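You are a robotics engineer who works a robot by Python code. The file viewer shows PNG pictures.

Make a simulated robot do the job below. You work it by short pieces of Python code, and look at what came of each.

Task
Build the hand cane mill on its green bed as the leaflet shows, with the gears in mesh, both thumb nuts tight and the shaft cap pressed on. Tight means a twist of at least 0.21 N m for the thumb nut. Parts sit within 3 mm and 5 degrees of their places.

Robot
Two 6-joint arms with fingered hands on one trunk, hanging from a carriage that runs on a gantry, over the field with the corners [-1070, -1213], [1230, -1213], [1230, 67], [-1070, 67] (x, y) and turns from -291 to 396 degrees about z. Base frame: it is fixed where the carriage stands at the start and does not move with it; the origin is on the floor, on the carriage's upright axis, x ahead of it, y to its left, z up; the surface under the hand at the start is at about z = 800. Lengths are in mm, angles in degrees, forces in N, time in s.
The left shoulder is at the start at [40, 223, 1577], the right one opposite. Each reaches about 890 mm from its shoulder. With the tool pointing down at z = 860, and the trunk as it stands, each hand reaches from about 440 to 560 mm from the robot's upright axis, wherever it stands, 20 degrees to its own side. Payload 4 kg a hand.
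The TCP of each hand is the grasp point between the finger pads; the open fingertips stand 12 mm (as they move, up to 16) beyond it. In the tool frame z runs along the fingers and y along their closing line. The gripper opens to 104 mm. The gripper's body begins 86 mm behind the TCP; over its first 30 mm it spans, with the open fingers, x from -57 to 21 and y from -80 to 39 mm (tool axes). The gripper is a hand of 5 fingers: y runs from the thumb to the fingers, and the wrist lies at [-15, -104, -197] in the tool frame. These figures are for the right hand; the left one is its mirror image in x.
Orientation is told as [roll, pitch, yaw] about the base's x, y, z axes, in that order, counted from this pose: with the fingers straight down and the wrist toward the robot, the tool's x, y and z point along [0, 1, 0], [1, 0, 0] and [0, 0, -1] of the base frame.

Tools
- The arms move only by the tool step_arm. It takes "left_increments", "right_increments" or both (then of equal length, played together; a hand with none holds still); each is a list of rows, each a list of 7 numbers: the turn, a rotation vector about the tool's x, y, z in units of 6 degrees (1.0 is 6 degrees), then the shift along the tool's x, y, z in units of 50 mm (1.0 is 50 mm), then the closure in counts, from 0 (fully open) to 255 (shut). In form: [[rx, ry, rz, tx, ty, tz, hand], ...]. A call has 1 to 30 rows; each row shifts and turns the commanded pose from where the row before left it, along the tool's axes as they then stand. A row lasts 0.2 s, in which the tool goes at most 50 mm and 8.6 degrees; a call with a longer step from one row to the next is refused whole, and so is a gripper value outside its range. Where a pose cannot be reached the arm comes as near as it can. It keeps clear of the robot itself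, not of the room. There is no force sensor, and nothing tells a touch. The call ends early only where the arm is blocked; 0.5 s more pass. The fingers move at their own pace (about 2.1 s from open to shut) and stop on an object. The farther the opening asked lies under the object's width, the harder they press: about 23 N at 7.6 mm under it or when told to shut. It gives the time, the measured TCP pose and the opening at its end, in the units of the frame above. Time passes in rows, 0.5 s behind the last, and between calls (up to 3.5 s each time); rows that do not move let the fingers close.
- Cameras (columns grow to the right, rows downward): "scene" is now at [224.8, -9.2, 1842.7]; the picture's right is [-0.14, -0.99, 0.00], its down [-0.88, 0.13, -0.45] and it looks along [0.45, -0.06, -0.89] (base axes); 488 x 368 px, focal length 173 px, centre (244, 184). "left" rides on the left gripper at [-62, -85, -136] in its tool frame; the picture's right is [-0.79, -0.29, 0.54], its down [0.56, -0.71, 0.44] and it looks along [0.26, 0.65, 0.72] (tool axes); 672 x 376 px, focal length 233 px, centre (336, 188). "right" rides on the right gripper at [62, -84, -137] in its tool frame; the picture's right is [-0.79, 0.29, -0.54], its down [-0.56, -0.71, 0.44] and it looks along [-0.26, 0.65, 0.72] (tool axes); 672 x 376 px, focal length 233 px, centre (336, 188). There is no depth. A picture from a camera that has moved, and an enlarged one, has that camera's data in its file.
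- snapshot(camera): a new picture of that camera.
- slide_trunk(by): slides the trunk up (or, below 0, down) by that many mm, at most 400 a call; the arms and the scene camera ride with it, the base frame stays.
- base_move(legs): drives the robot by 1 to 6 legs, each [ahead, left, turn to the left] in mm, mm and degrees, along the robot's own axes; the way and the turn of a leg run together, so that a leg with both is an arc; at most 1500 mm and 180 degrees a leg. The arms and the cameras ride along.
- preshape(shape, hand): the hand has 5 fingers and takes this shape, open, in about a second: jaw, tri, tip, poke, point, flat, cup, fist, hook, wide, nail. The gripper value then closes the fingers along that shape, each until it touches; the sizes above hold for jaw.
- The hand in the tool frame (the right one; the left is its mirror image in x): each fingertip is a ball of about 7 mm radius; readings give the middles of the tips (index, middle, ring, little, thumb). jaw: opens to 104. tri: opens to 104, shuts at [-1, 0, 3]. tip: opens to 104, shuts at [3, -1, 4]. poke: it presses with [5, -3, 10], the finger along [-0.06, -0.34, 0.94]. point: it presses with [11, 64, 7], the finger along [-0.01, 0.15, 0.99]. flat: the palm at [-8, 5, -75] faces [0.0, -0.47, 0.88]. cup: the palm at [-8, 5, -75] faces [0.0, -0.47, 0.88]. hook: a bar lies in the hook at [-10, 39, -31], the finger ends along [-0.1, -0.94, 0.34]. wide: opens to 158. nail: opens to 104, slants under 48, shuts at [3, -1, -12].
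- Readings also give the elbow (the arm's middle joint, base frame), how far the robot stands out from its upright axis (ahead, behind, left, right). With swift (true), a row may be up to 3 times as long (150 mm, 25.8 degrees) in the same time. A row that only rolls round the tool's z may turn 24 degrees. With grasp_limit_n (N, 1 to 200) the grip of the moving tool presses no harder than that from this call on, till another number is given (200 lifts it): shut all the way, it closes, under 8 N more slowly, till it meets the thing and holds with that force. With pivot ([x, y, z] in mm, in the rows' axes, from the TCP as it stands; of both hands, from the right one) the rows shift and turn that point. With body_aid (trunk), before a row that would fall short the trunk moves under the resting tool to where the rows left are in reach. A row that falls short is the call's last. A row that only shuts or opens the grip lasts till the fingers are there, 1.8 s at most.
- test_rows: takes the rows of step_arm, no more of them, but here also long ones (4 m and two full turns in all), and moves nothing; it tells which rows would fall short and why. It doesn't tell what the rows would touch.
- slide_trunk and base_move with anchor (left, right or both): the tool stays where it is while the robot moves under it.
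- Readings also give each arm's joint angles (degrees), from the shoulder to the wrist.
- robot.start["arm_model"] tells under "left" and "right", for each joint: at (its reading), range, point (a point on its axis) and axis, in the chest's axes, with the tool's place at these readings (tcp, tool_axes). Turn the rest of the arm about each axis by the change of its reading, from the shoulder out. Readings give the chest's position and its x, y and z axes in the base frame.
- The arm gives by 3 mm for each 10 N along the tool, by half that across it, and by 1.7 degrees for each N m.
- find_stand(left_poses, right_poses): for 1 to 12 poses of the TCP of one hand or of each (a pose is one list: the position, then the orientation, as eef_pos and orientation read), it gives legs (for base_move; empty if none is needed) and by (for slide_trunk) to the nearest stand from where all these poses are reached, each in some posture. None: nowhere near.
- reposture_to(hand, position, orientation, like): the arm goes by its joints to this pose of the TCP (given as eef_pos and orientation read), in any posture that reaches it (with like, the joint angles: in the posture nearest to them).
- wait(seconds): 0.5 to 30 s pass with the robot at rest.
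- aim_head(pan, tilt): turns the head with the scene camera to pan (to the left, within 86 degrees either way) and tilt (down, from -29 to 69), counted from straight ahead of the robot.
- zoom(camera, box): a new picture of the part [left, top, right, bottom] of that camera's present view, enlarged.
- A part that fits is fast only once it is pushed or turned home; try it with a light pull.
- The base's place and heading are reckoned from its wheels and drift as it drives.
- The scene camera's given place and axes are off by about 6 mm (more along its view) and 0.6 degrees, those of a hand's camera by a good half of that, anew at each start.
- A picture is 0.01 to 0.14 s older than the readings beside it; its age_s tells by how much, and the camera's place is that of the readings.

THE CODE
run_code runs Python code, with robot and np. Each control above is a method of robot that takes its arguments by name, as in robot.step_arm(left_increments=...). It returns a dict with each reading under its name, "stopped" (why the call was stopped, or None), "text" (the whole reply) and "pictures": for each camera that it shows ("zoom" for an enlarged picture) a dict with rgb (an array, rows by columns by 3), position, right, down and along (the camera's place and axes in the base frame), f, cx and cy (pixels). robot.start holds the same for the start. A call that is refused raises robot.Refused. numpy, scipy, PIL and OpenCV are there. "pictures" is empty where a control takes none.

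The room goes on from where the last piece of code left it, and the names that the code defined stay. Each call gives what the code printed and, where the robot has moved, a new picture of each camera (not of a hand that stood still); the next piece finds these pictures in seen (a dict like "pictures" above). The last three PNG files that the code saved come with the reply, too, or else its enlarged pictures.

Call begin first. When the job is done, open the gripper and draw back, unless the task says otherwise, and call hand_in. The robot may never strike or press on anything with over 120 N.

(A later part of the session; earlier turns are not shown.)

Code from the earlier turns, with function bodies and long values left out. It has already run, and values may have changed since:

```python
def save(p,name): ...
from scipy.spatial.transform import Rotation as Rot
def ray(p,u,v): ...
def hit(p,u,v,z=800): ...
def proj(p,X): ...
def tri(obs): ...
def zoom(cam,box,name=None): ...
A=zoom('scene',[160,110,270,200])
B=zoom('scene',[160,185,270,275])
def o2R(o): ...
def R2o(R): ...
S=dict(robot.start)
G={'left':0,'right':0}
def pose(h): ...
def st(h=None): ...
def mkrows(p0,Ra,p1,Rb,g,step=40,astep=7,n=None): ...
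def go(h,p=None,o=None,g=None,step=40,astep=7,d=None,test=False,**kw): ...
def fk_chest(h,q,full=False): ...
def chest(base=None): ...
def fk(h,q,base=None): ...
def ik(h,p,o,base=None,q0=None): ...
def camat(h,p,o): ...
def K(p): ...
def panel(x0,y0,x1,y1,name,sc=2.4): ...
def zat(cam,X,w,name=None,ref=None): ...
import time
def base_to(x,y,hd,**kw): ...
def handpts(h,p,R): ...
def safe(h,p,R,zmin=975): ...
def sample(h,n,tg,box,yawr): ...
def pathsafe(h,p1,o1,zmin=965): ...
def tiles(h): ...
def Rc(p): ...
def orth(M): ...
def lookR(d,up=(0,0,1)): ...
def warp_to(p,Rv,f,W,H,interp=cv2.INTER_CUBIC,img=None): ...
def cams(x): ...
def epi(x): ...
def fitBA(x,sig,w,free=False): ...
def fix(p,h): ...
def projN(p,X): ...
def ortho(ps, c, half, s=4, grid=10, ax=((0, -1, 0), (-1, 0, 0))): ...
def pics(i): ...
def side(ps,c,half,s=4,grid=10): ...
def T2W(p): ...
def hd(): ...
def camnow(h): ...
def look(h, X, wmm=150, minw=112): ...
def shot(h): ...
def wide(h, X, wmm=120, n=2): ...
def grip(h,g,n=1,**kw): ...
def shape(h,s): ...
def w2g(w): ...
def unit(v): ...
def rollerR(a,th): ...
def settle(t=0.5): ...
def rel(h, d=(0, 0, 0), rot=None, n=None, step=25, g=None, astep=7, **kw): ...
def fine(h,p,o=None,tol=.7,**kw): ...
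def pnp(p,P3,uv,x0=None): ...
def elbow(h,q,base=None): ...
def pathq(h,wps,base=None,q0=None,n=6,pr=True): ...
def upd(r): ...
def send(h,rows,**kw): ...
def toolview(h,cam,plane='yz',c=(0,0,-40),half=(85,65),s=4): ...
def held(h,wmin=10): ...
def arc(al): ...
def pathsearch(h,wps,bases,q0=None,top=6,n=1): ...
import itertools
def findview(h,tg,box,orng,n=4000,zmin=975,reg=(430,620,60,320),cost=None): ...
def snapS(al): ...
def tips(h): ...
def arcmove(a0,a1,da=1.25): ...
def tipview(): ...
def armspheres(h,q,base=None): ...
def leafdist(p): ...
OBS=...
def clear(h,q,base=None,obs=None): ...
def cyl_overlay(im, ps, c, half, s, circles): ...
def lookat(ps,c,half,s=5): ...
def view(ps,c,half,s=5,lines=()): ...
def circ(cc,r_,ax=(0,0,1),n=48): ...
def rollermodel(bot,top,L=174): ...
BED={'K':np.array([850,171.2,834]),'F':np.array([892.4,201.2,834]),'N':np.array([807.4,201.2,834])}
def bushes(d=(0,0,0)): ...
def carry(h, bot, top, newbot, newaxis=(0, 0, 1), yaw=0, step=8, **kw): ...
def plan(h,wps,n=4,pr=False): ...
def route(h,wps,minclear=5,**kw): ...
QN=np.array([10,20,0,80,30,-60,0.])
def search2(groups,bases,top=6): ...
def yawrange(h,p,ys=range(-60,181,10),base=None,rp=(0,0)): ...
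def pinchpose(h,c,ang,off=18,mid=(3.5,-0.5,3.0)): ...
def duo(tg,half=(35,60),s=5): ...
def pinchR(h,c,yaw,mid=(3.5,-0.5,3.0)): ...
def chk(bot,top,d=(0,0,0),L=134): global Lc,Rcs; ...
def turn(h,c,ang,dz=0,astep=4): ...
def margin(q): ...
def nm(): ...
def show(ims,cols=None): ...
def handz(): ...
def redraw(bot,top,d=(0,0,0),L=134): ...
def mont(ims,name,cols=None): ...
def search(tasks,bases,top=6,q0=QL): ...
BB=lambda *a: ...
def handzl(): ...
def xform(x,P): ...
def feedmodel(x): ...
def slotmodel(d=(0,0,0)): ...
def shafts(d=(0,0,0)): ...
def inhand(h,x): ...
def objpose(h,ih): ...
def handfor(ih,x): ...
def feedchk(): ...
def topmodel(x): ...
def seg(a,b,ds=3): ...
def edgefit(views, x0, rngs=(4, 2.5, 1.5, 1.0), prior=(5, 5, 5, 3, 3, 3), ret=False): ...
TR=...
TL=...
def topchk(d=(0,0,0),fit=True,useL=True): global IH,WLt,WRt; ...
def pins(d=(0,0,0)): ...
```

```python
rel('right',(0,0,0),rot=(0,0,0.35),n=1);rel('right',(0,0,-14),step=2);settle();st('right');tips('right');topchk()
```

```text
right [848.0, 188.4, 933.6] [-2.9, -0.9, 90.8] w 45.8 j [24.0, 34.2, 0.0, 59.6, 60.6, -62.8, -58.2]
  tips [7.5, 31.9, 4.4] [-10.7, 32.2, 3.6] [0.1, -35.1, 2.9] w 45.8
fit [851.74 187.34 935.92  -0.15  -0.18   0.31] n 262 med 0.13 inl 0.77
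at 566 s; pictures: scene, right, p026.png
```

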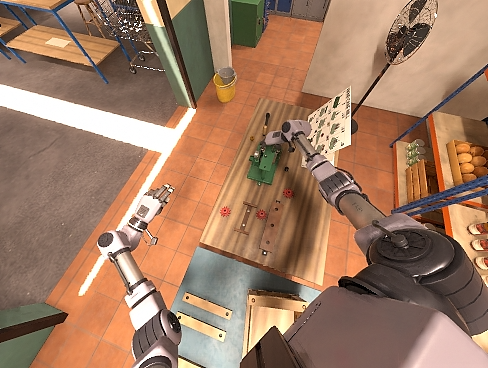

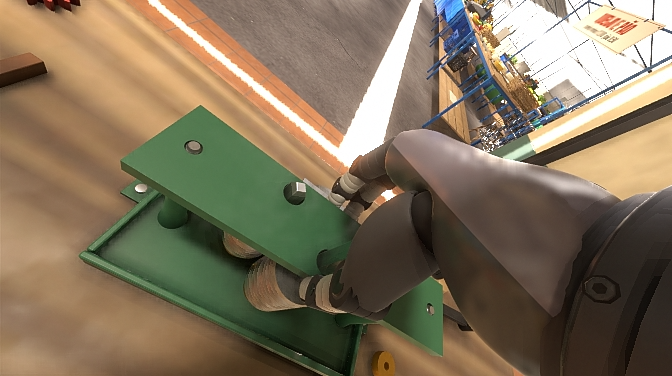

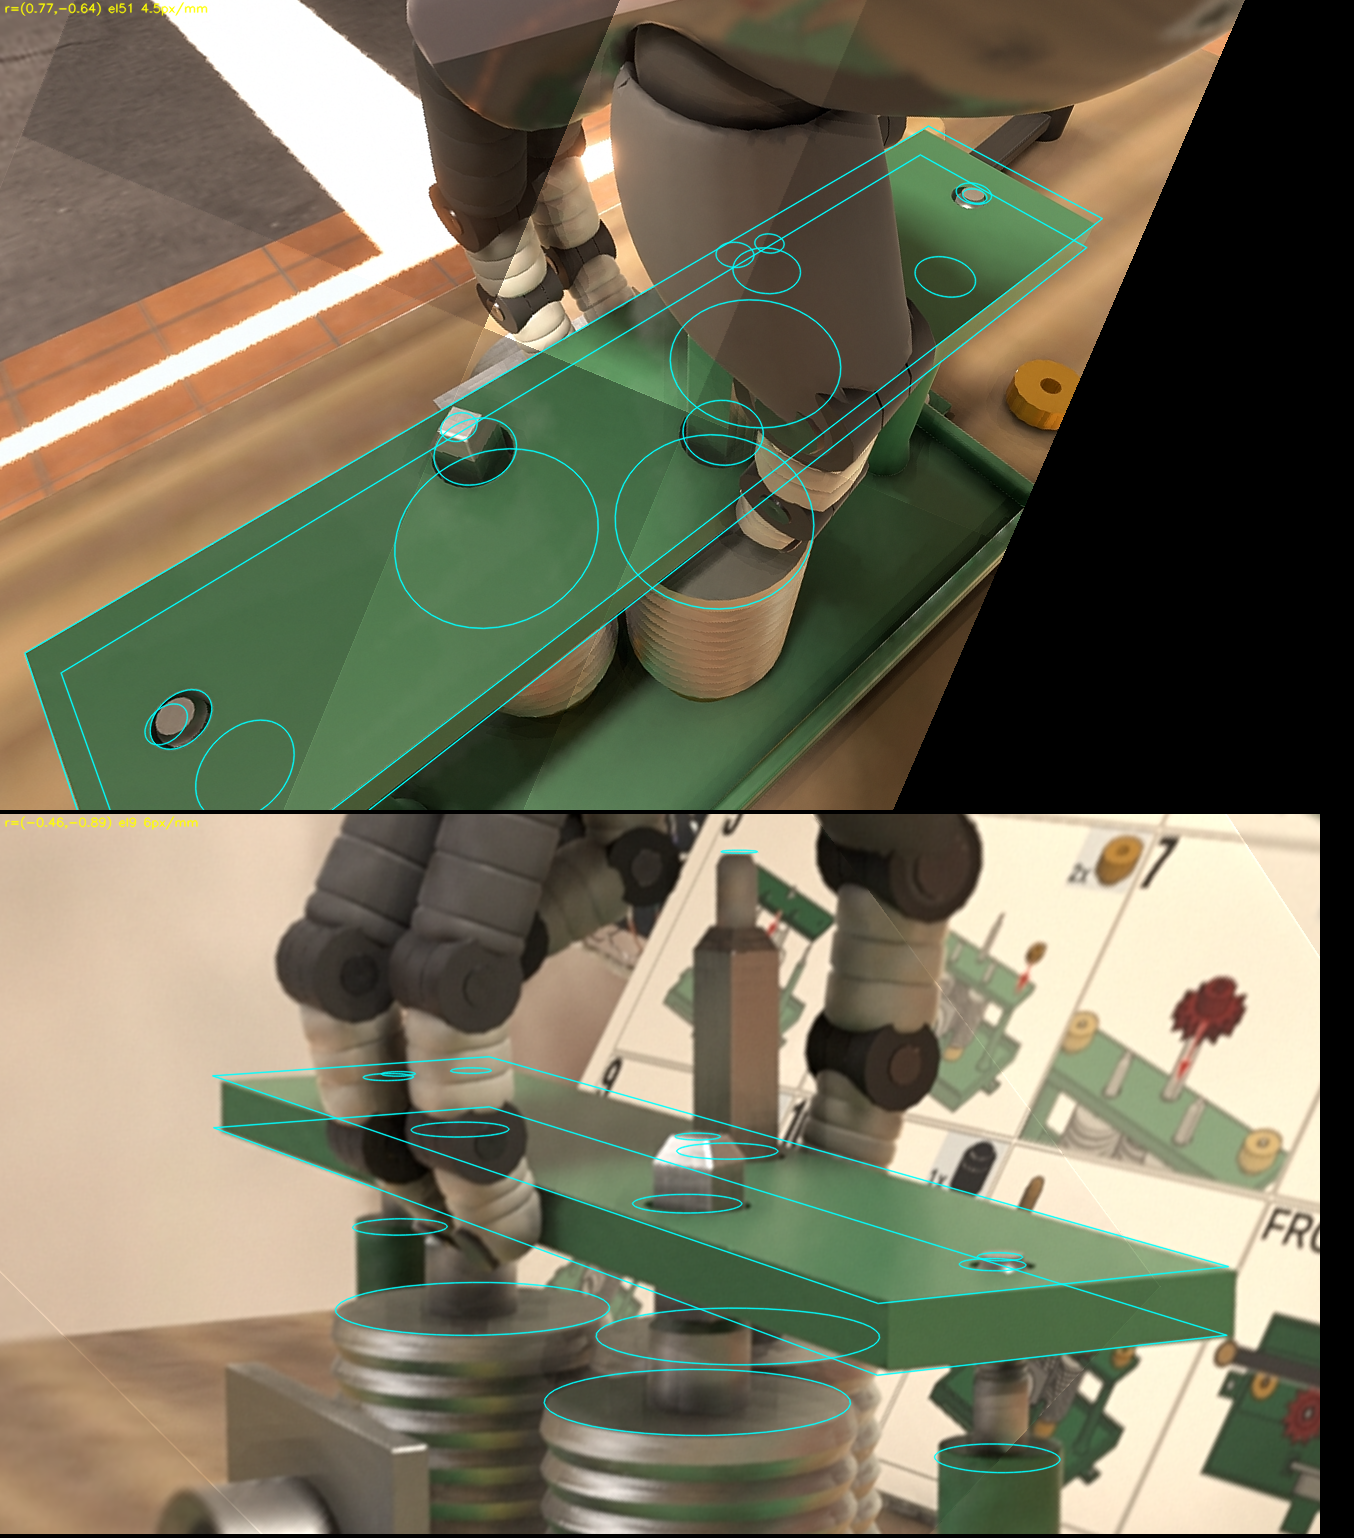

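```python
rel('right',(0,0,-12),step=2);settle();st('right');tips('right');c=np.array([850,186,925.]);i0=view(look('left',c,200),c,(110,75),5,pins())
grip('right',w2g(56));grip('right',w2g(70));settle();i1=view(look('left',c,200),c,(110,75),5,pins()+topmodel(np.array([850,186.5,917.5,0,0,0])))
show([i0,i1],1)
```

```text
right [849.4, 189.2, 926.6] [-3.0, -1.1, 90.8] w 46.1 j [24.6, 33.6, 0.0, 57.6, 60.6, -62.0, -59.6]
  tips [8.2, 31.0, 3.4] [-9.6, 30.7, 3.8] [0.6, -36.1, 2.7] w 46.1
at 571 s; pictures: scene, right, p027.png
```

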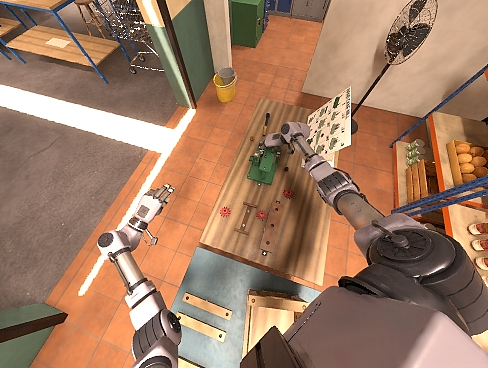

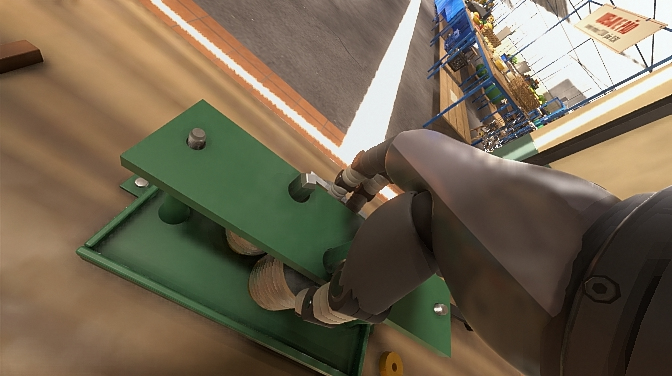

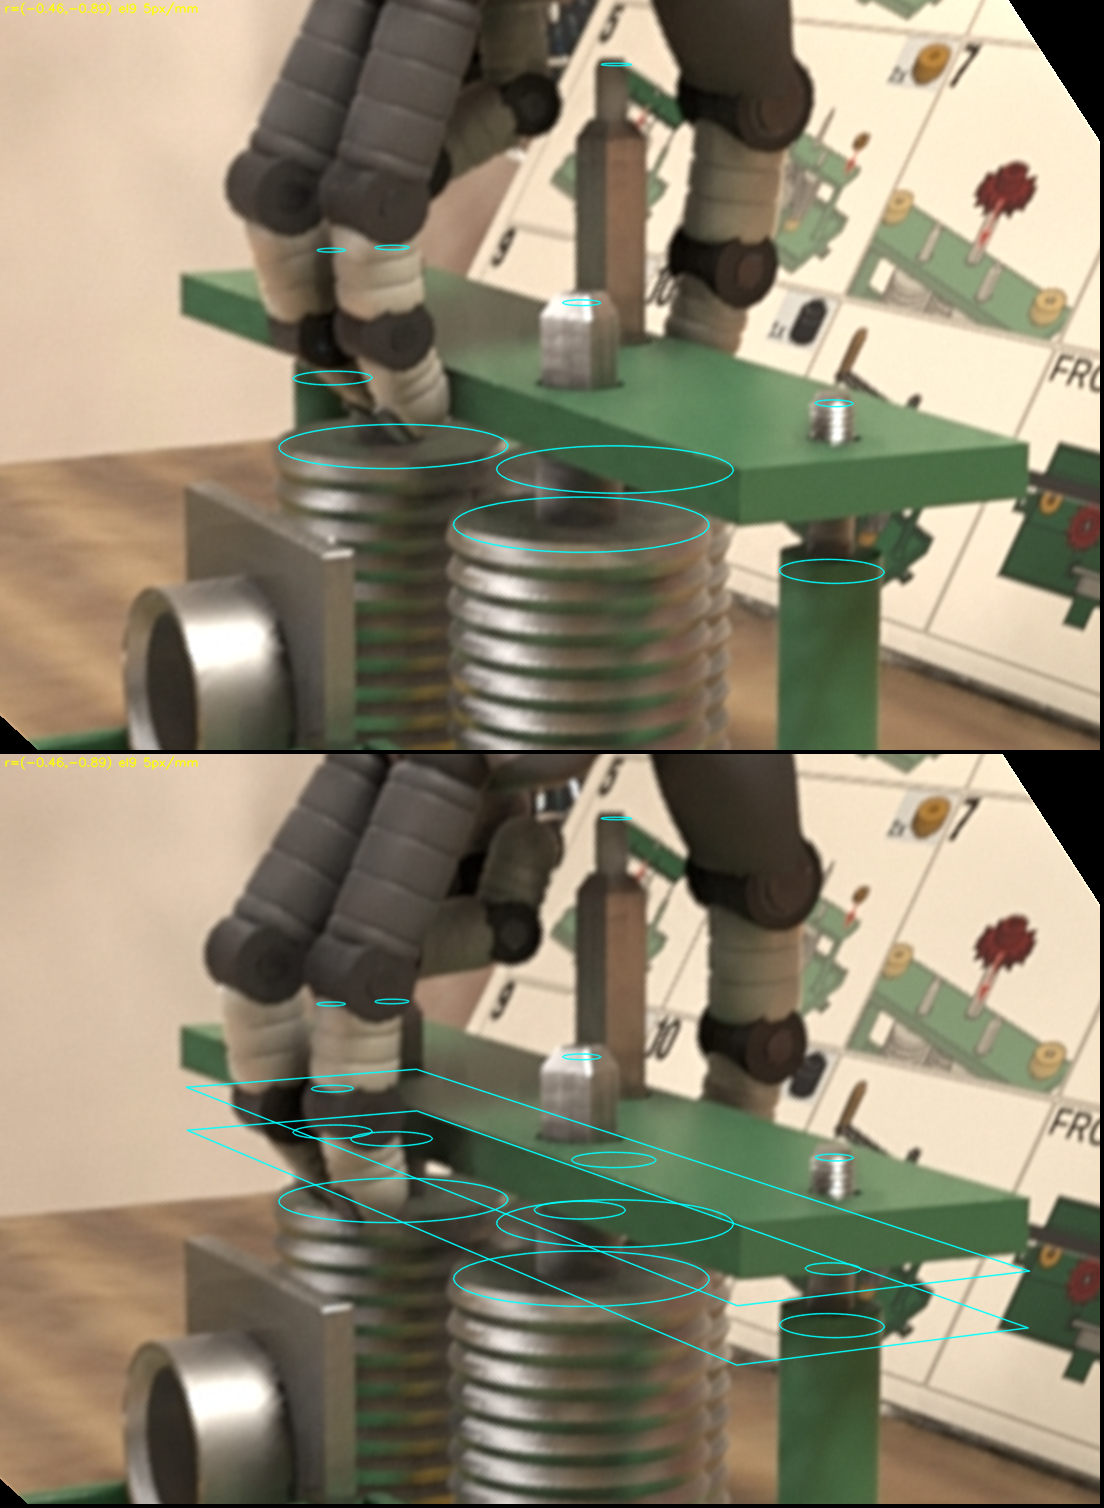

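```python
rel('right',(0,0,85),step=15);route('right',[([900,250,1030],[0,0,75])]);W1=wide('right',[850,186,930],250,4)
show([ortho(W1,[850,186,930.5],(40,130),6,10,ax=((0,-1,0),(-1,0,0))).transpose(1,0,2)[:,::-1].copy()]);print(W1[0]['position'])
show([ortho(W1,[b_[0],b_[1],930.5],(16,16),15,5) for b_ in BED.values()])
```

```text
[ 819.91  186.6  1170.56]
at 575 s; pictures: scene, right, p028.png, p029.png
```

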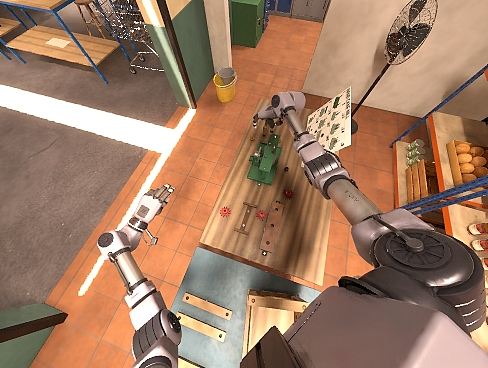

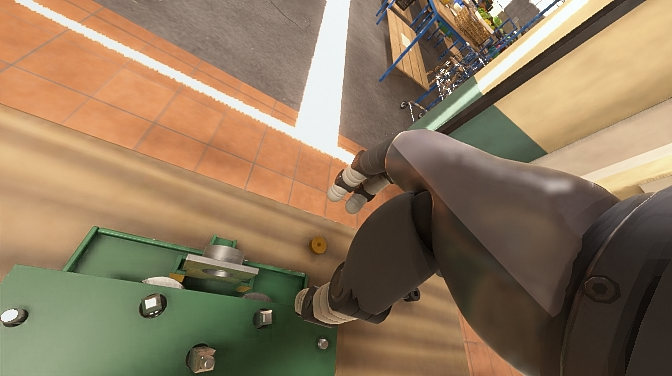

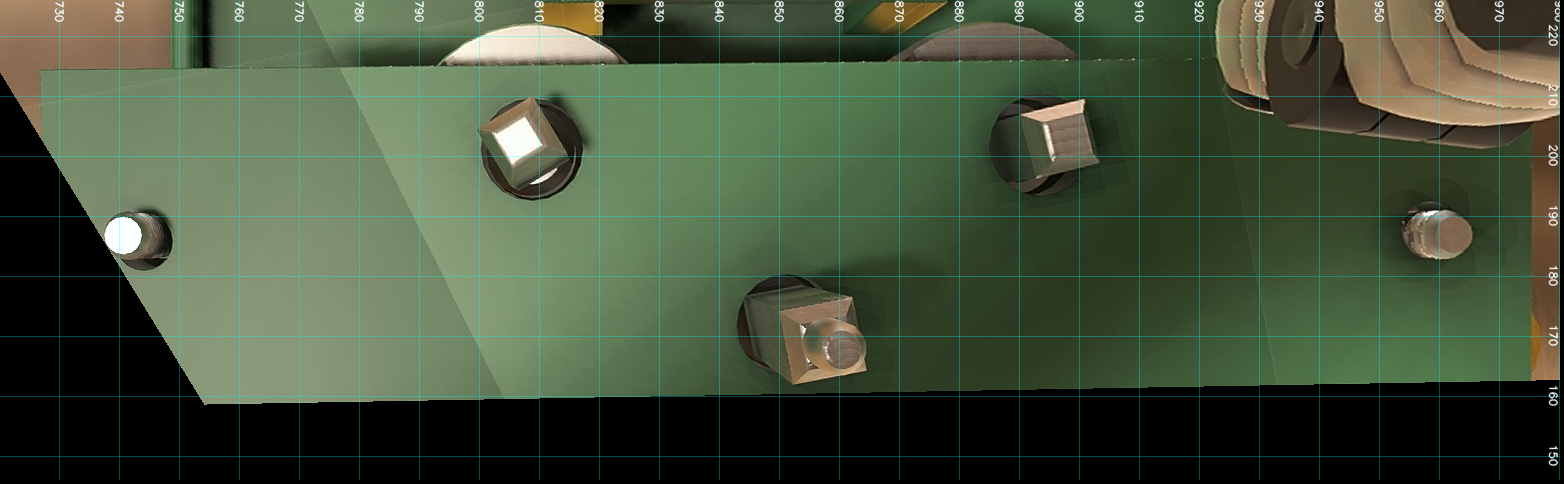

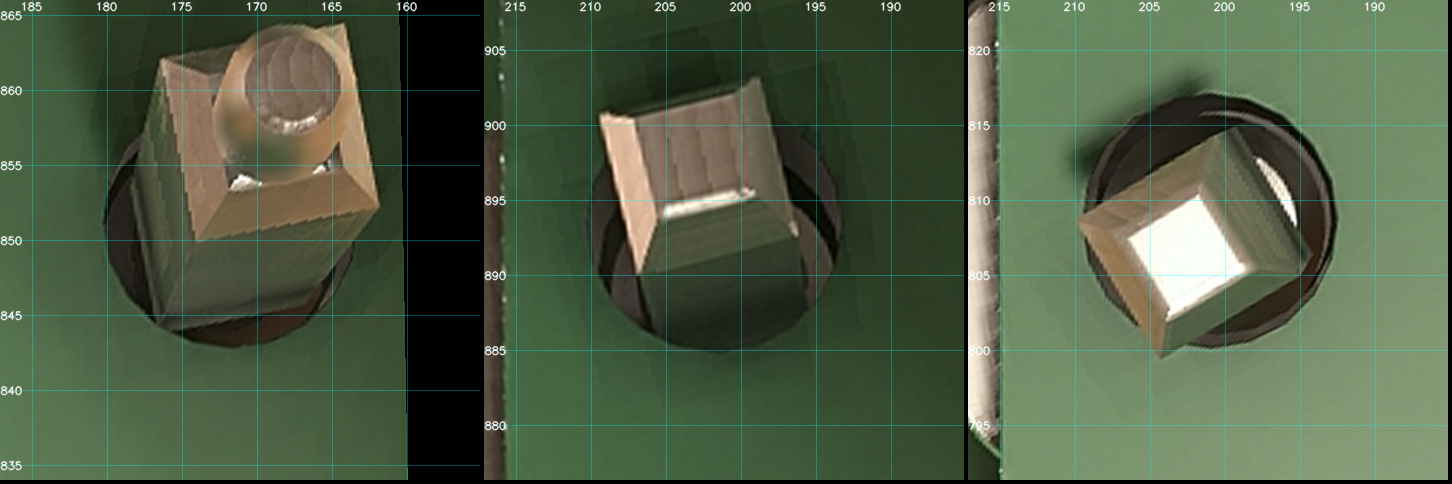

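```python
route('right',[([850,187,1010],[0,0,90])]);go('right',[849.5,187,950],[0,0,90],step=15);go('right',[849.5,187,929],[0,0,90],step=6);settle();st('right')
grip('right',255,2);tips('right');z0=pose('right')[0][2]
def wiggle(h,rad,dz,yaw=0,n=8):
    rows=[];p,R=pose(h);pts=[np.zeros(3)]+[np.array([rad*np.cos(a),rad*np.sin(a),dz*(k+1)/n]) for k,a in enumerate(np.linspace(np.pi,3*np.pi,n))]+[np.array([0,0,dz])]
    ys=[0]+[yaw*np.sin(a) for a in np.linspace(0,4*np.pi,n)]+[0]
    for k in range(len(pts)-1):
        rows+=mkrows(p+pts[k],Rot.from_euler('z',ys[k],degrees=True).as_matrix()@R,p+pts[k+1],Rot.from_euler('z',ys[k+1],degrees=True).as_matrix()@R,G[h],n=1)
    return send(h,rows)
rel('right',(-1.5,0,-2),rot=(0,0,-0.4),n=2);st('right')
for k in range(2): wiggle('right',2,-2.5,0.5,10);st('right')
show([view(look('left',c,200),c,(110,75),5,pins())])
```

```text
right [852.1, 186.4, 928.6] [0.0, 0.0, 89.9] w 69.4 j [27.4, 33.7, 0.0, 54.0, 60.8, -64.7, -59.2]
  tips [9.1, 33.4, 4.1] [-10.3, 33.2, 3.3] [-0.1, -34.2, 2.9] w 48.5
right [852.0, 186.5, 928.4] [-0.1, 0.0, 89.9] w 48.4 j [27.2, 33.7, 0.0, 54.1, 60.8, -64.6, -59.1]
right [847.9, 185.5, 920.2] [0.2, -0.2, 89.5] w 47.1 j [27.5, 33.2, 0.0, 52.3, 61.1, -63.6, -60.2]
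right [848.2, 185.8, 920.0] [-0.1, -0.1, 89.6] w 46.5 j [27.5, 33.1, 0.0, 52.5, 60.7, -63.4, -60.1]
at 586 s; pictures: scene, right, p030.png
```

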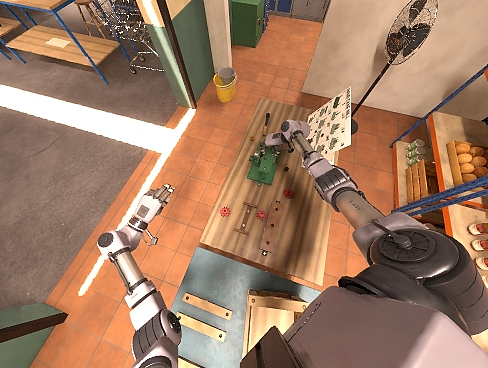

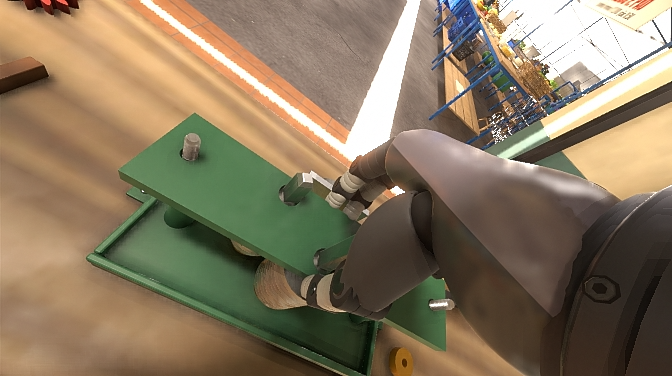

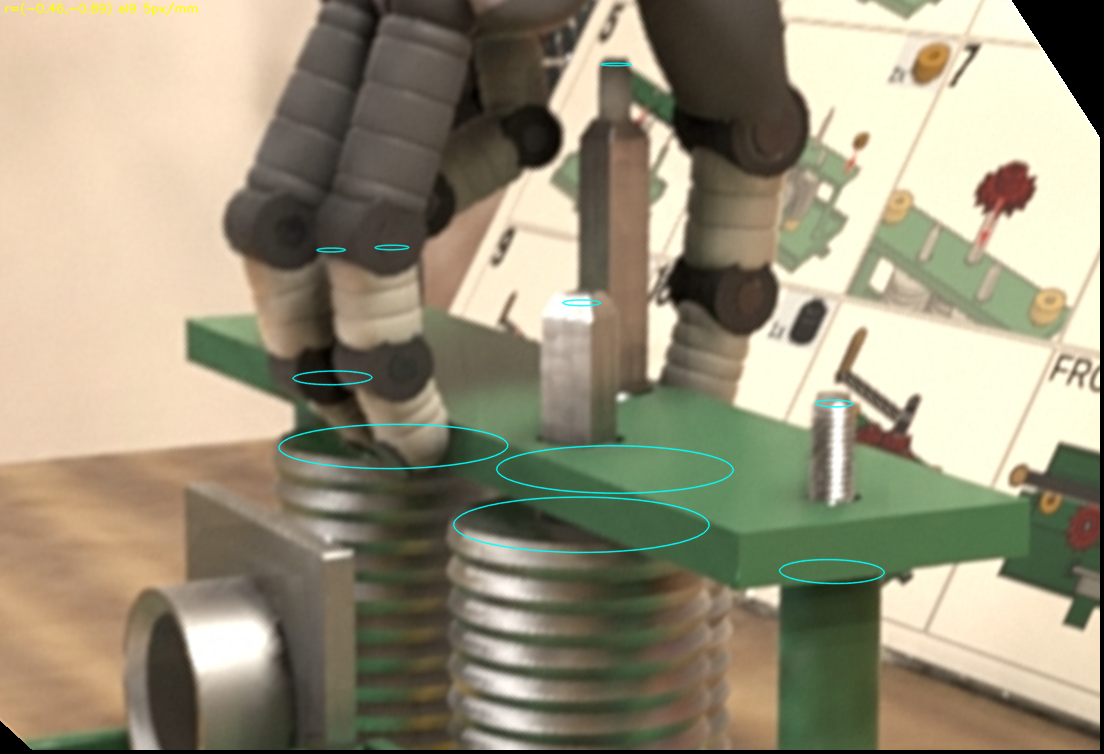

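```python
grip('right',w2g(58));grip('right',w2g(70));rel('right',(0,0,90),step=15);settle();st('right')
WRt=wide('right',[850,186,920],260,3);WLt=[look('left',c,260),look('left',c+[-70,0,0],130),look('left',c+[70,0,0],130)]
x_=edgefit([(WRt,TR),(WLt,TL)],np.array([850,186.5,920,0,0,0]),rngs=(3,2,1.2,.8))
show([view(WLt,c,(110,65),6,topmodel(x_)),view(WLt,[742,186,915],(30,30),13)])
```

```text
right [848.2, 185.8, 1011.5] [0.0, 0.0, 89.5] w 69.9 j [22.6, 39.8, 0.0, 72.6, 62.2, -71.7, -44.9]
fit [851.6  186.08 921.8   -2.64  -0.24   0.27] n 248 med 0.14 inl 0.86
at 590 s; pictures: scene, right, p031.png
```

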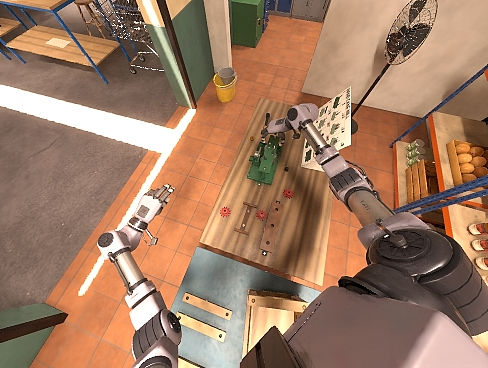

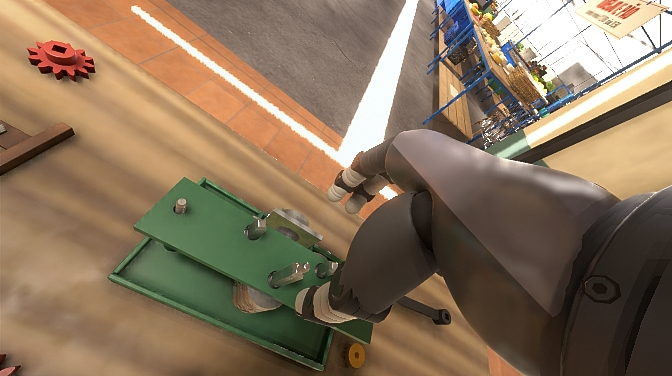

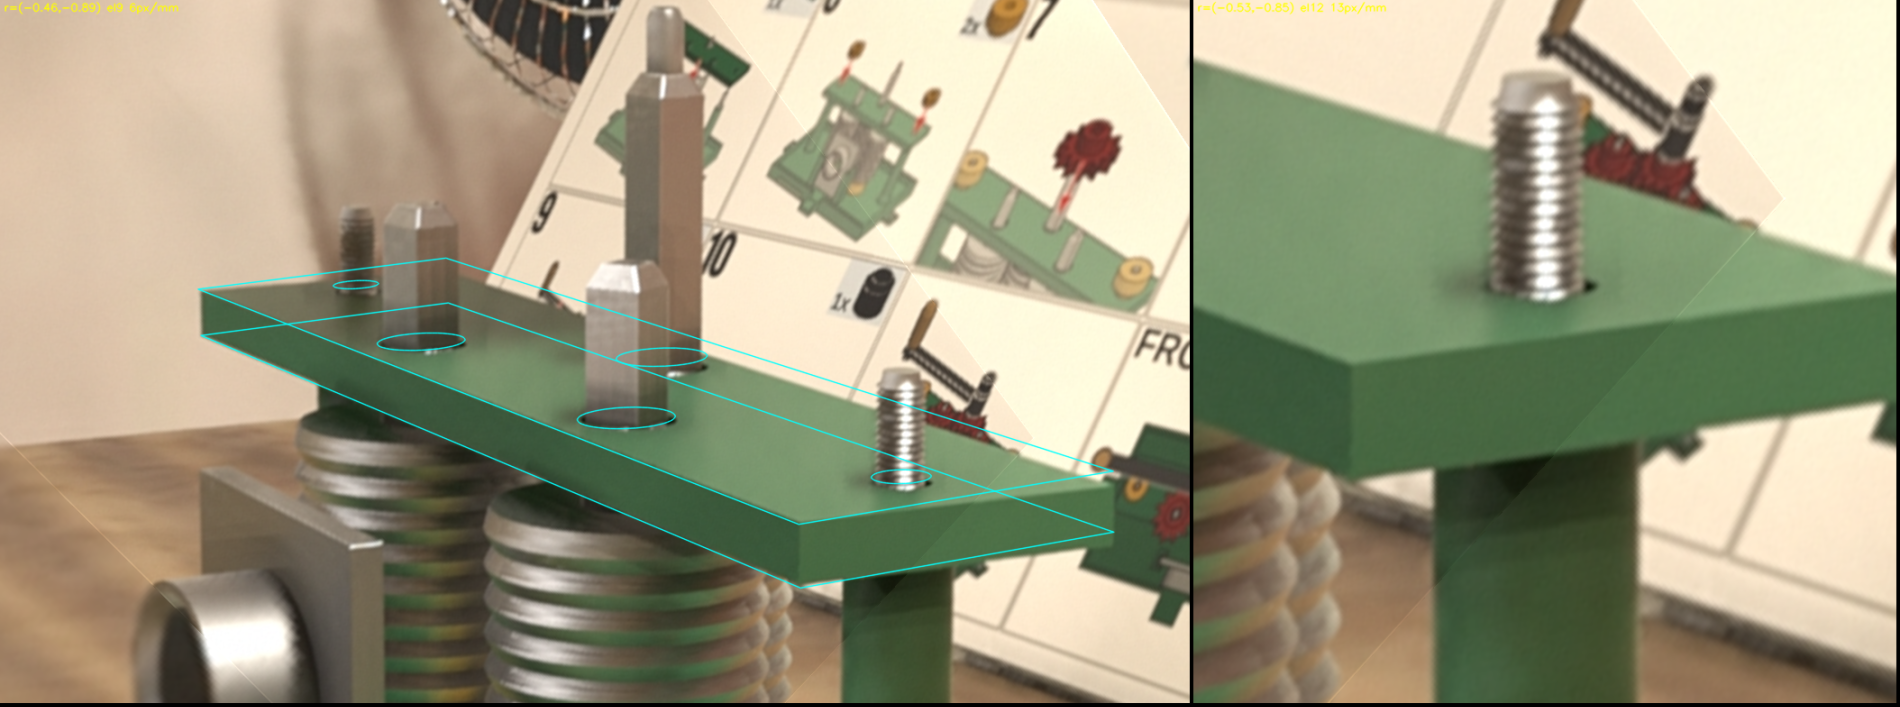

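```python
def yawspan(h,p,base,y0=None):
    y0=base[2]+(-20 if h=='left' else 20) if y0 is None else y0
    q0,e=ik(h,np.array(p,float),[0,0,y0],base,QN*[1,1,1,1,1,1,0])
    if e>1 or margin(q0)<0: return (0,0)
    out=[]
    for s in (-1,1):
        q=q0;y=y0
        while abs(y-y0)<260:
            q2,e=ik(h,np.array(p,float),[0,0,y+s*10],base,q)
            if e>1 or margin(q2)<3 or np.abs(q2-q).max()>40: break
            q=q2;y+=s*10
        out.append(y)
    return tuple(out)
t=time.time();res=[]
for dx,dy,z in itertools.product([330,400,470,540],[280,350,420,500],[1440,1500,1560]):
    a,b_=yawspan('left',[dx,dy,935],[0,0,0,z]);res.append((b_-a,dx,dy,z,a,b_))
res.sort(reverse=True);print(res[:14],time.time()-t)
```

```text
[(310, 400, 350, 1560, -150, 160), (290, 470, 350, 1500, -130, 160), (290, 330, 500, 1560, -120, 170), (280, 330, 420, 1560, -130, 150), (270, 400, 500, 1500, -100, 170), (270, 400, 420, 1560, -110, 160), (270, 330, 350, 1560, -130, 140), (250, 470, 500, 1440, -90, 160), (250, 470, 420, 1500, -100, 150), (240, 400, 420, 1500, -110, 130), (240, 400, 350, 1500, -110, 130), (240, 330, 500, 1500, -110, 130), (230, 540, 350, 1440, -100, 130), (230, 330, 420, 1500, -110, 120)] 25.794576168060303
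at 590 s; pictures: none, as the robot has not moved
```

```python
st('left'); st('right')
print({k:v for k,v in S.items() if k not in('pictures','text')})
```

```text
left [428.8, 522.9, 1043.8] [22.8, -53.1, -27.9] w 49.2 j [25.4, 1.4, 0.0, 68.0, 92.4, -68.3, -100.7]
right [848.2, 185.8, 1011.5] [0.0, 0.0, 89.5] w 69.9 j [22.6, 39.8, 0.0, 72.6, 62.2, -71.7, -44.9]
{'stopped': None, 'clock': 590.4, 'left_eef_pos': [428.8, 522.9, 1043.8], 'left_orientation': [22.8, -53.1, -27.9], 'left_width': 49.2, 'left_shape': 'tri', 'left_fingertips': [[-7.5, 31.7, 4.1], [10.6, 31.7, 4.1], [25.9, -7.3, -55.8], [42.4, -9.9, -62.0], [0.6, -33.1, 3.6]], 'left_joint angles': [25.4, 1.4, 0.0, 68.0, 92.4, -68.3, -100.7], 'left_elbow': [47.5, 299.8, 1147.1], 'right_eef_pos': [848.2, 185.8, 1011.5], 'right_orientation': [0.0, 0.0, 89.5], 'right_width': 69.9, 'right_shape': 'tri', 'right_fingertips': [[8.6, 41.3, 4.0], [-10.4, 42.2, 3.4], [-25.4, -7.8, -55.4], [-42.3, -8.7, -62.0], [-0.5, -43.1, 2.9]], 'right_joint angles': [22.6, 39.8, 0.0, 72.6, 62.2, -71.7, -44.9], 'right_elbow': [595.0, -96.6, 1213.0], 'trunk travel left (down, up)': [-618.0, 182.0], 'robot x, y, heading': [126.8, -2.4, 58.0], 'stands out': [641.0, 94.0, 282.0, 629.0], 'chest position': [129.0, -3.9, 1444.1], 'chest axes': [[0.5306, 0.8476, 0.0], [-0.8476, 0.5306, 0.0], [0.0, 0.0, 1.0]], 'head pan, tilt': [-40.0, 65.1], 'arm_model': {'left': {'at': [8.45, 9.68, 0.0, 97.93, 9.07, -69.26, 1.44], 'range': [[-66.0, 170.0], [-23.0, 147.0], [0.0, 0.0], [2.0, 144.0], [-164.0, 164.0], [-115.0, 115.0], [-172.0, 172.0]], 'point': [[40.0, 152.4, 0.0], [40.0, 223.0, 0.0], [55.0, 240.4, -100.6], [119.8, 280.9, -331.1], [223.1, 283.6, -332.0], [425.9, 341.3, -272.3], [459.0, 341.3, -316.2]], 'axis': [[0.0, -1.0, 0.0], [0.9891, 0.0, 0.1469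], [0.0, 0.0, 0.0], [0.0247, -0.9858, -0.1664], [-0.9597, 0.0232, -0.28], [-0.0197, -0.9997, -0.0152], [-0.6019, -0.0002, 0.7986]], 'slides': [False, False, False, False, False, False, False], 'tcp': [530.4, 326.3, -469.5], 'tool_axes': [[-0.0004, 1.0, 0.0], [1.0, 0.0004, 0.0001], [0.0001, 0.0, -1.0]]}, 'right': {'at': [24.55, -13.03, 0.0, 48.07, -21.33, -37.23, 14.42], 'range': [[-66.0, 170.0], [-23.0, 147.0], [0.0, 0.0], [2.0, 144.0], [-164.0, 164.0], [-115.0, 115.0], [-172.0, 172.0]], 'point': [[40.0, -152.3, 0.0], [40.0, -223.0, 0.0], [81.8, -199.7, -91.5], [206.8, -145.4, -292.4], [291.2, -125.4, -348.7], [502.5, -154.4, -398.8], [535.6, -154.4, -442.7]], 'axis': [[0.0, -1.0, 0.0], [-0.9096, 0.0, -0.4155], [0.0, 0.0, 0.0], [0.0937, -0.9743, -0.2051], [0.9472, 0.1507, -0.2831], [0.1988, -0.9685, 0.1498], [0.6019, 0.0, -0.7986]], 'slides': [False, False, False, False, False, False, False], 'tcp': [607.0, -139.4, -596.0], 'tool_axes': [[0.0, 1.0, 0.0], [1.0, 0.0, 0.0001], [0.0001, 0.0, -1.0]]}}, 'right hand out of reach, approached as far as the arm can': 'row 2 (row 2: joint 3 at its end (1 is at the shoulder); short by 18.0 mm and 0.0 degrees)', "right joints allow a turn about the tool's z of": [170.0, -40.0], "left joints allow a turn about the tool's z of": [90.0, -60.0], 'short': False}
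at 590 s; pictures: none, as the robot has not moved
```

```python
print(OBS)
r=robot.snapshot(camera='scene')
from PIL import Image
Image.fromarray(r['pictures']['scene']['rgb']).resize((976,736)).save('sc.png')
```

```text
{'pn': ((742, 186.5), 9, 936), 'pf': ((958, 186.8), 9, 936), 'crank': ((1063, 267), 12, 885), 'king': ((850.5, 171.5), 8, 989), 'F': ((892.5, 201.3), 8, 947), 'N': ((807.6, 201.3), 8, 947)}
at 590 s; pictures: sc.png
```

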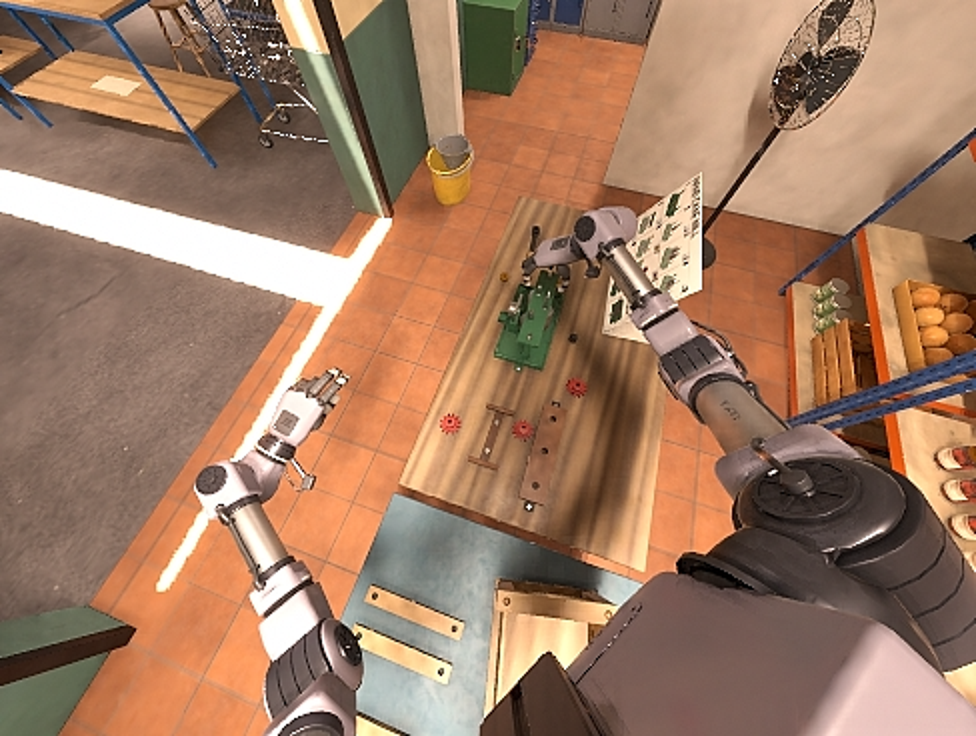

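```python
import time
t0=time.time()
res=[]
for b in BB([520,580,640],[-160,-90,-20,50],[-30,-15,0],[1480]):
    a=yawspan('left',[958,187,935],b)
    if a[1]-a[0]<200: continue
    b2=[b[0],b[1],b[2],1430]
    n1=yawspan('left',[1001,330,815],b2);n2=yawspan('left',[1038,160,815],b2)
    print(b,'stud',a,'n1',n1,'n2',n2)
print(time.time()-t0)
```

```text
[520, -160, -15, 1480] stud (-125, 105) n1 (-55, 135) n2 (-105, 135)
[520, -160, 0, 1480] stud (-110, 120) n1 (-40, 100) n2 (-70, 100)
[520, -90, -15, 1480] stud (-125, 105) n1 (-95, 155) n2 (-125, 135)
[520, -20, -30, 1480] stud (-150, 90) n1 (-170, 140) n2 (-160, 120)
[520, 50, -30, 1480] stud (-140, 90) n1 (-160, 120) n2 (-170, 130)
[580, -160, -15, 1480] stud (-135, 105) n1 (-85, 165) n2 (-155, 145)
[580, -160, 0, 1480] stud (-110, 120) n1 (-70, 140) n2 (-110, 140)
[580, -90, -15, 1480] stud (-135, 105) n1 (-145, 155) n2 (-145, 135)
[580, -20, -30, 1480] stud (-160, 90) n1 (-180, -50) n2 (-150, 110)
[640, -160, 0, 1480] stud (-110, 120) n1 (-100, 170) n2 (-130, 160)
[640, -90, -15, 1480] stud (-135, 105) n1 (-155, 135) n2 (-135, 125)
25.96377396583557
at 590 s; pictures: none, as the robot has not moved
```

```python
P=r['pictures']['scene']
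for uv in [(790,285),(795,415),(725,455),(700,250)]:
    print(uv,hit(P,uv[0]/2,uv[1]/2,0).round(),hit(P,uv[0]/2,uv[1]/2,150).round())
rel('right',(0,0,100));settle()
print(plan('right',[(T2W([420,-330,1120]),[0,0,58])]))
print(plan('left',[(T2W([420,330,1120]),[0,0,58])]))
```

```text
(790, 285) [ 2134. -1194.     0.] [ 1970. -1075.   150.]
(795, 415) [ 1261. -1183.     0.] [ 1174. -1066.   150.]
(725, 455) [ 940. -848.    0.] [ 882. -761.  150.]
(700, 250) [2254. -651.    0.] [2080. -581.  150.]
err 0.0 margin -1.3 [ -3.  26.   0. 136.  20. -93.  19.] clear (169, 'king') end [ -3.  26.   0. 136.  20. -93.  19.]
False
err 0.0 margin -1.3 [ -3.  26.   0. 136.  20. -93.  19.] clear (203, 'table') end [ -3.  26.   0. 136.  20. -93.  19.]
False
at 592 s; pictures: scene, right
```

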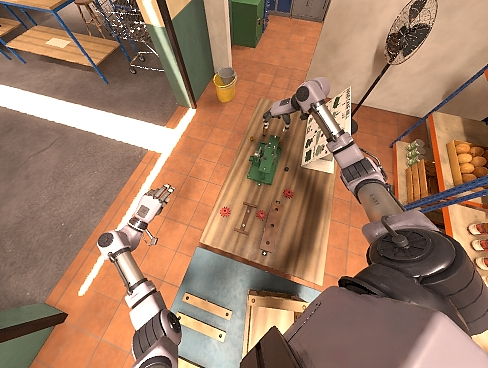

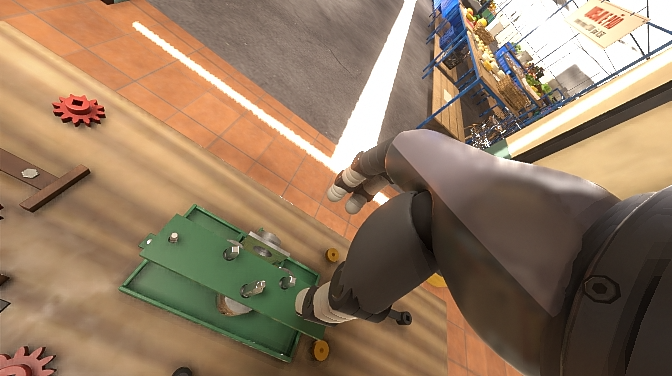

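```python
route('right',[(T2W([460,-330,1090]),[0,0,58])])
route('left',[(T2W([460,330,1090]),[0,0,58])])
base_to(126.8,-2.4,-15)
base_to(580,-90,-15)
upd(robot.aim_head(pan=45,tilt=65))
st();print(S['robot x, y, heading'],S['chest position'])
```

```text
left [1111.2, 104.6, 1088.2] [0.1, -0.3, -15.4] w 49.2 j [2.4, 18.8, 0.0, 125.5, 15.4, -89.1, 10.7]
right [935.5, -531.0, 1088.8] [0.0, -0.1, -14.8] w 69.9 j [2.3, 18.7, 0.0, 125.7, 15.5, -89.5, 10.5]
base [577.4, -91.2, -15.4] chest [578.8, -92.6, 1444.6] t 606.2
[577.4, -91.2, -15.4] [578.8, -92.6, 1444.6]
at 606 s; pictures: scene, right, left
```

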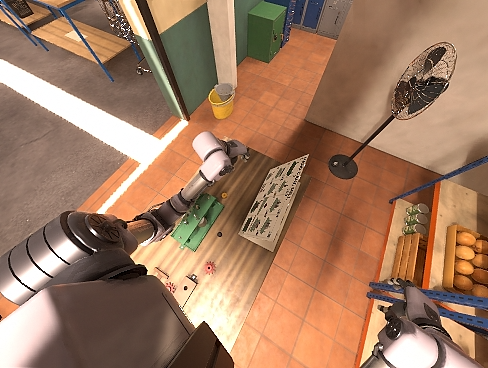

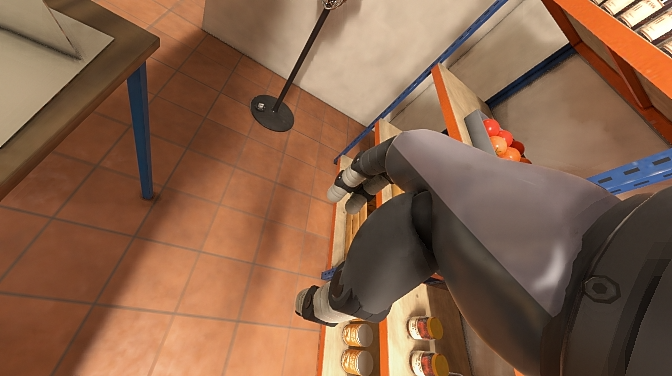

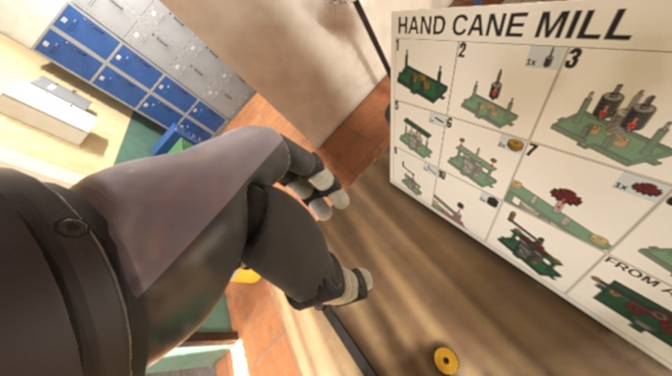

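```python
ims=[]
for box in ([430,120,560,193],[490,160,640,244],[480,200,610,273],[390,160,502,223]):
    z=zoom('left',box);ims.append(z['rgb'])
z=look('left',[1038,160,810],60);ims.append(z['rgb'])
show(ims,2)
```

```text
at 606 s; pictures: p032.png
```

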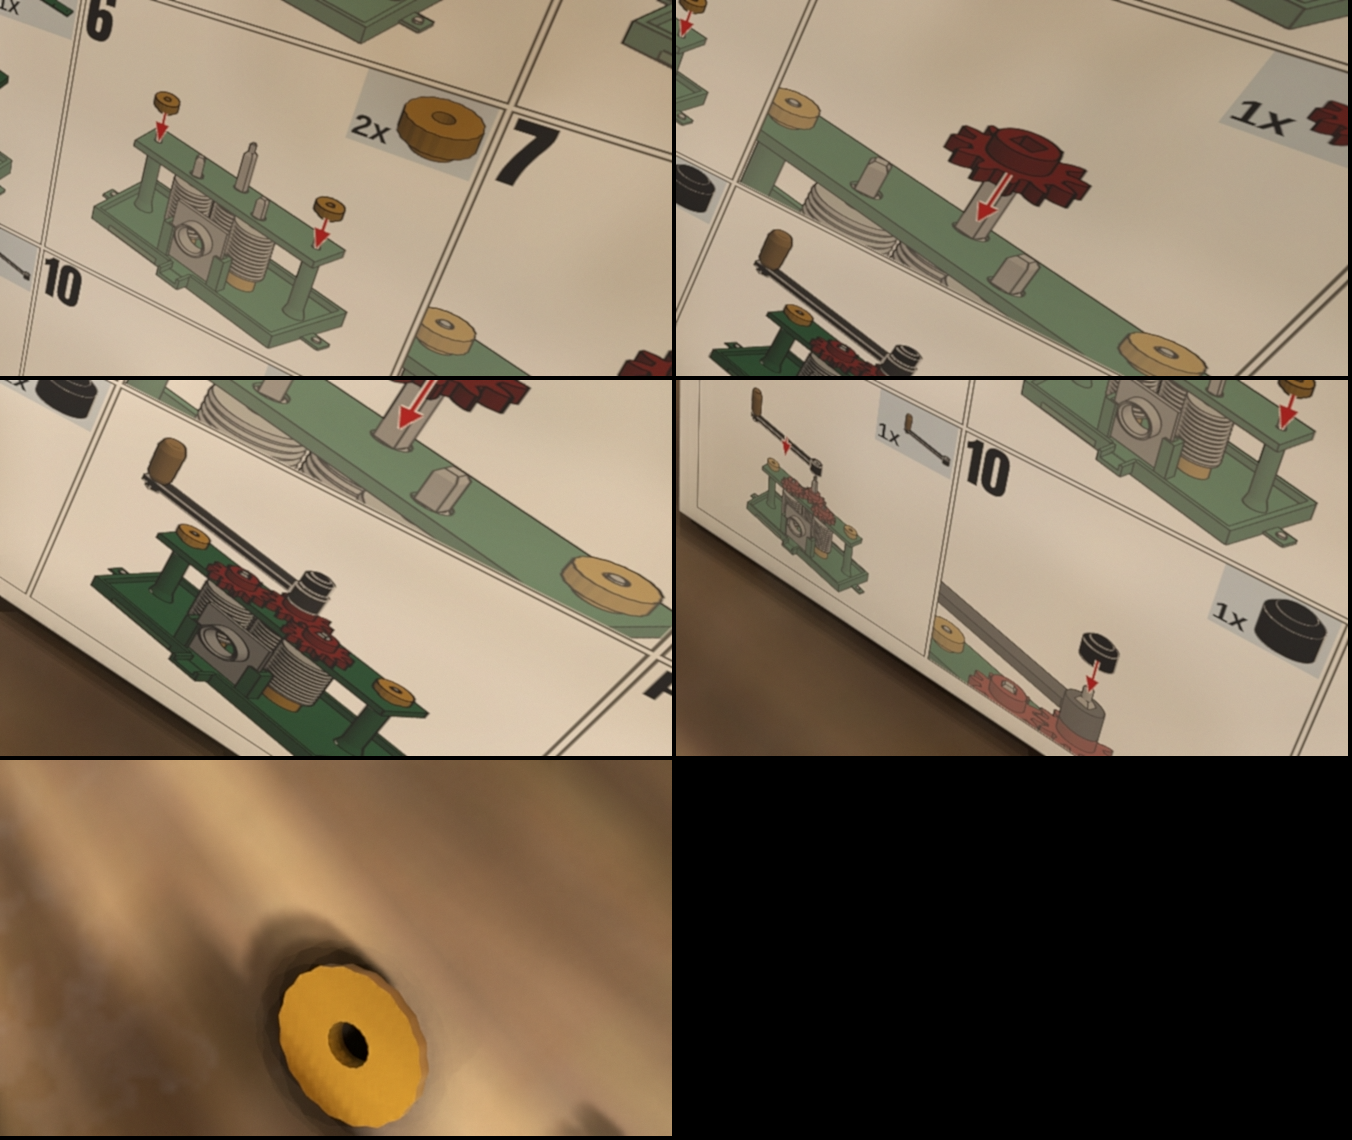

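```python
grip('left',w2g(62),2)
route('left',[([1001,330,1060],[0,0,0]),([1001,330,900],[0,0,0])])
A=wide('left',[1001,330,810],60,1)
route('left',[([1001,330,900],[0,0,-70])])
B=wide('left',[1001,330,810],60,1)
show([ortho(A,[1001,330,816],30,10,5),ortho(B,[1001,330,816],30,10,5),view(A,[1001,330,810],30,10),view(B,[1001,330,810],30,10)],2)
st('left')
```

```text
Traceback (most recent call last):
  File "code126", line 2, in <module>
    route('left',[([1001,330,1060],[0,0,0]),([1001,330,900],[0,0,0])])
    ~~~~~^^^^^^^^^^^^^^^^^^^^^^^^^^^^^^^^^^^^^^^^^^^^^^^^^^^^^^^^^^^^^
  File "code69", line 9, in route
    raise RuntimeError('bad route: err %s margin %s %s clear %s'%(max(e for q,e in out),min(ms),out[int(np.argmin(ms))][0].round(),cl))
RuntimeError: bad route: err 83.3 margin -6.810265046032569 [-62.  78.   0. 104. -24. -24. 114.] clear (82, 'F')
at 607 s; pictures: scene, left
```

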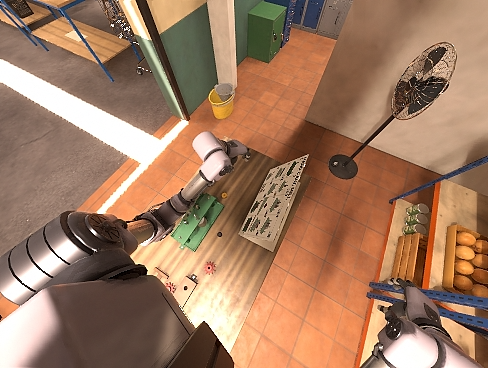

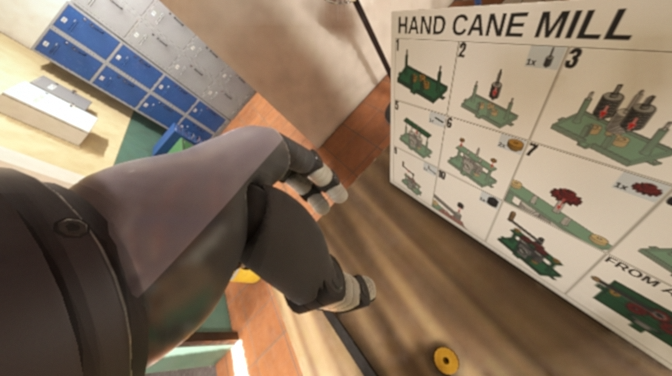

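```python
for wps in ([([1060,250,1010],[0,0,0]),([1001,330,960],[0,0,0]),([1001,330,900],[0,0,0]),([1001,330,815],[0,0,0])],
            [([1080,280,1000],[0,0,10]),([1001,330,940],[0,0,10]),([1001,330,900],[0,0,10]),([1001,330,900],[0,0,-70])]):
    out=pathq('left',wps,n=3,pr=False)
    for q,e in out: print(q.round(),round(e,1),round(margin(q),1),clear('left',q))
    print()
```

```text
[ -8.  31.   0. 126.  19. -78.  23.] 0.0 8.9 (138, 'king')
[-20.  44.   0. 125.  19. -65.  37.] 0.0 10.5 (168, 'king')
[-32.  55.   0. 121.  16. -52.  54.] 0.0 14.4 (145, 'king')
[-44.  66.   0. 117.   8. -40.  71.] 0.0 10.9 (135, 'king')
[-57.  77.   0. 110. -11. -29. 100.] 2.9 -2.4 (132, 'king')
[-62.  78.   0. 104. -25. -23. 115.] 6.8 -7.1 (121, 'king')
[-51.  63.   0. 106.  -4. -25.  79.] 0.0 3.5 (112, 'king')
[-45.  55.   0. 104.   4. -27.  62.] 0.0 10.0 (99, 'F')
[-41.  49.   0. 101.   8. -27.  52.] 0.0 14.4 (82, 'F')
[-36.  43.   0.  97.  12. -27.  42.] 0.0 16.8 (60, 'F')
[-32.  38.   0.  91.  14. -25.  34.] 0.0 15.4 (43, 'F')
[-28.  34.   0.  85.  17. -23.  27.] 0.0 13.2 (30, 'table')

[ -8.  32.   0. 124.  18. -78.  25.] 0.0 10.6 (138, 'king')
[-18.  43.   0. 121.  17. -66.  41.] 0.0 14.1 (163, 'king')
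[-27.  52.   0. 115.  14. -56.  57.] 0.0 20.0 (146, 'king')
[-35.  56.   0. 114.  10. -48.  65.] 0.0 19.8 (124, 'king')
[-42.  58.   0. 112.   4. -41.  73.] 0.0 12.5 (112, 'king')
[-48.  58.   0. 108.  -2. -35.  80.] 0.0 7.0 (110, 'king')
[-44.  53.   0. 107.  -0. -35.  72.] 0.0 10.7 (98, 'king')
[-41.  49.   0. 105.   1. -35.  67.] 0.0 13.6 (86, 'king')
[-39.  46.   0. 102.   2. -35.  62.] 0.0 16.0 (76, 'king')
[-42.  55.   0. 101.  30. -19.  24.] 0.0 9.1 (80, 'crank')
[-38.  65.   0.  97.  91. -23. -45.] 0.0 13.1 (74, 'crank')
[-25.  62.   0.  87. 104. -50. -81.] 0.0 30.4 (71, 'crank')
at 607 s; pictures: none, as the robot has not moved
```

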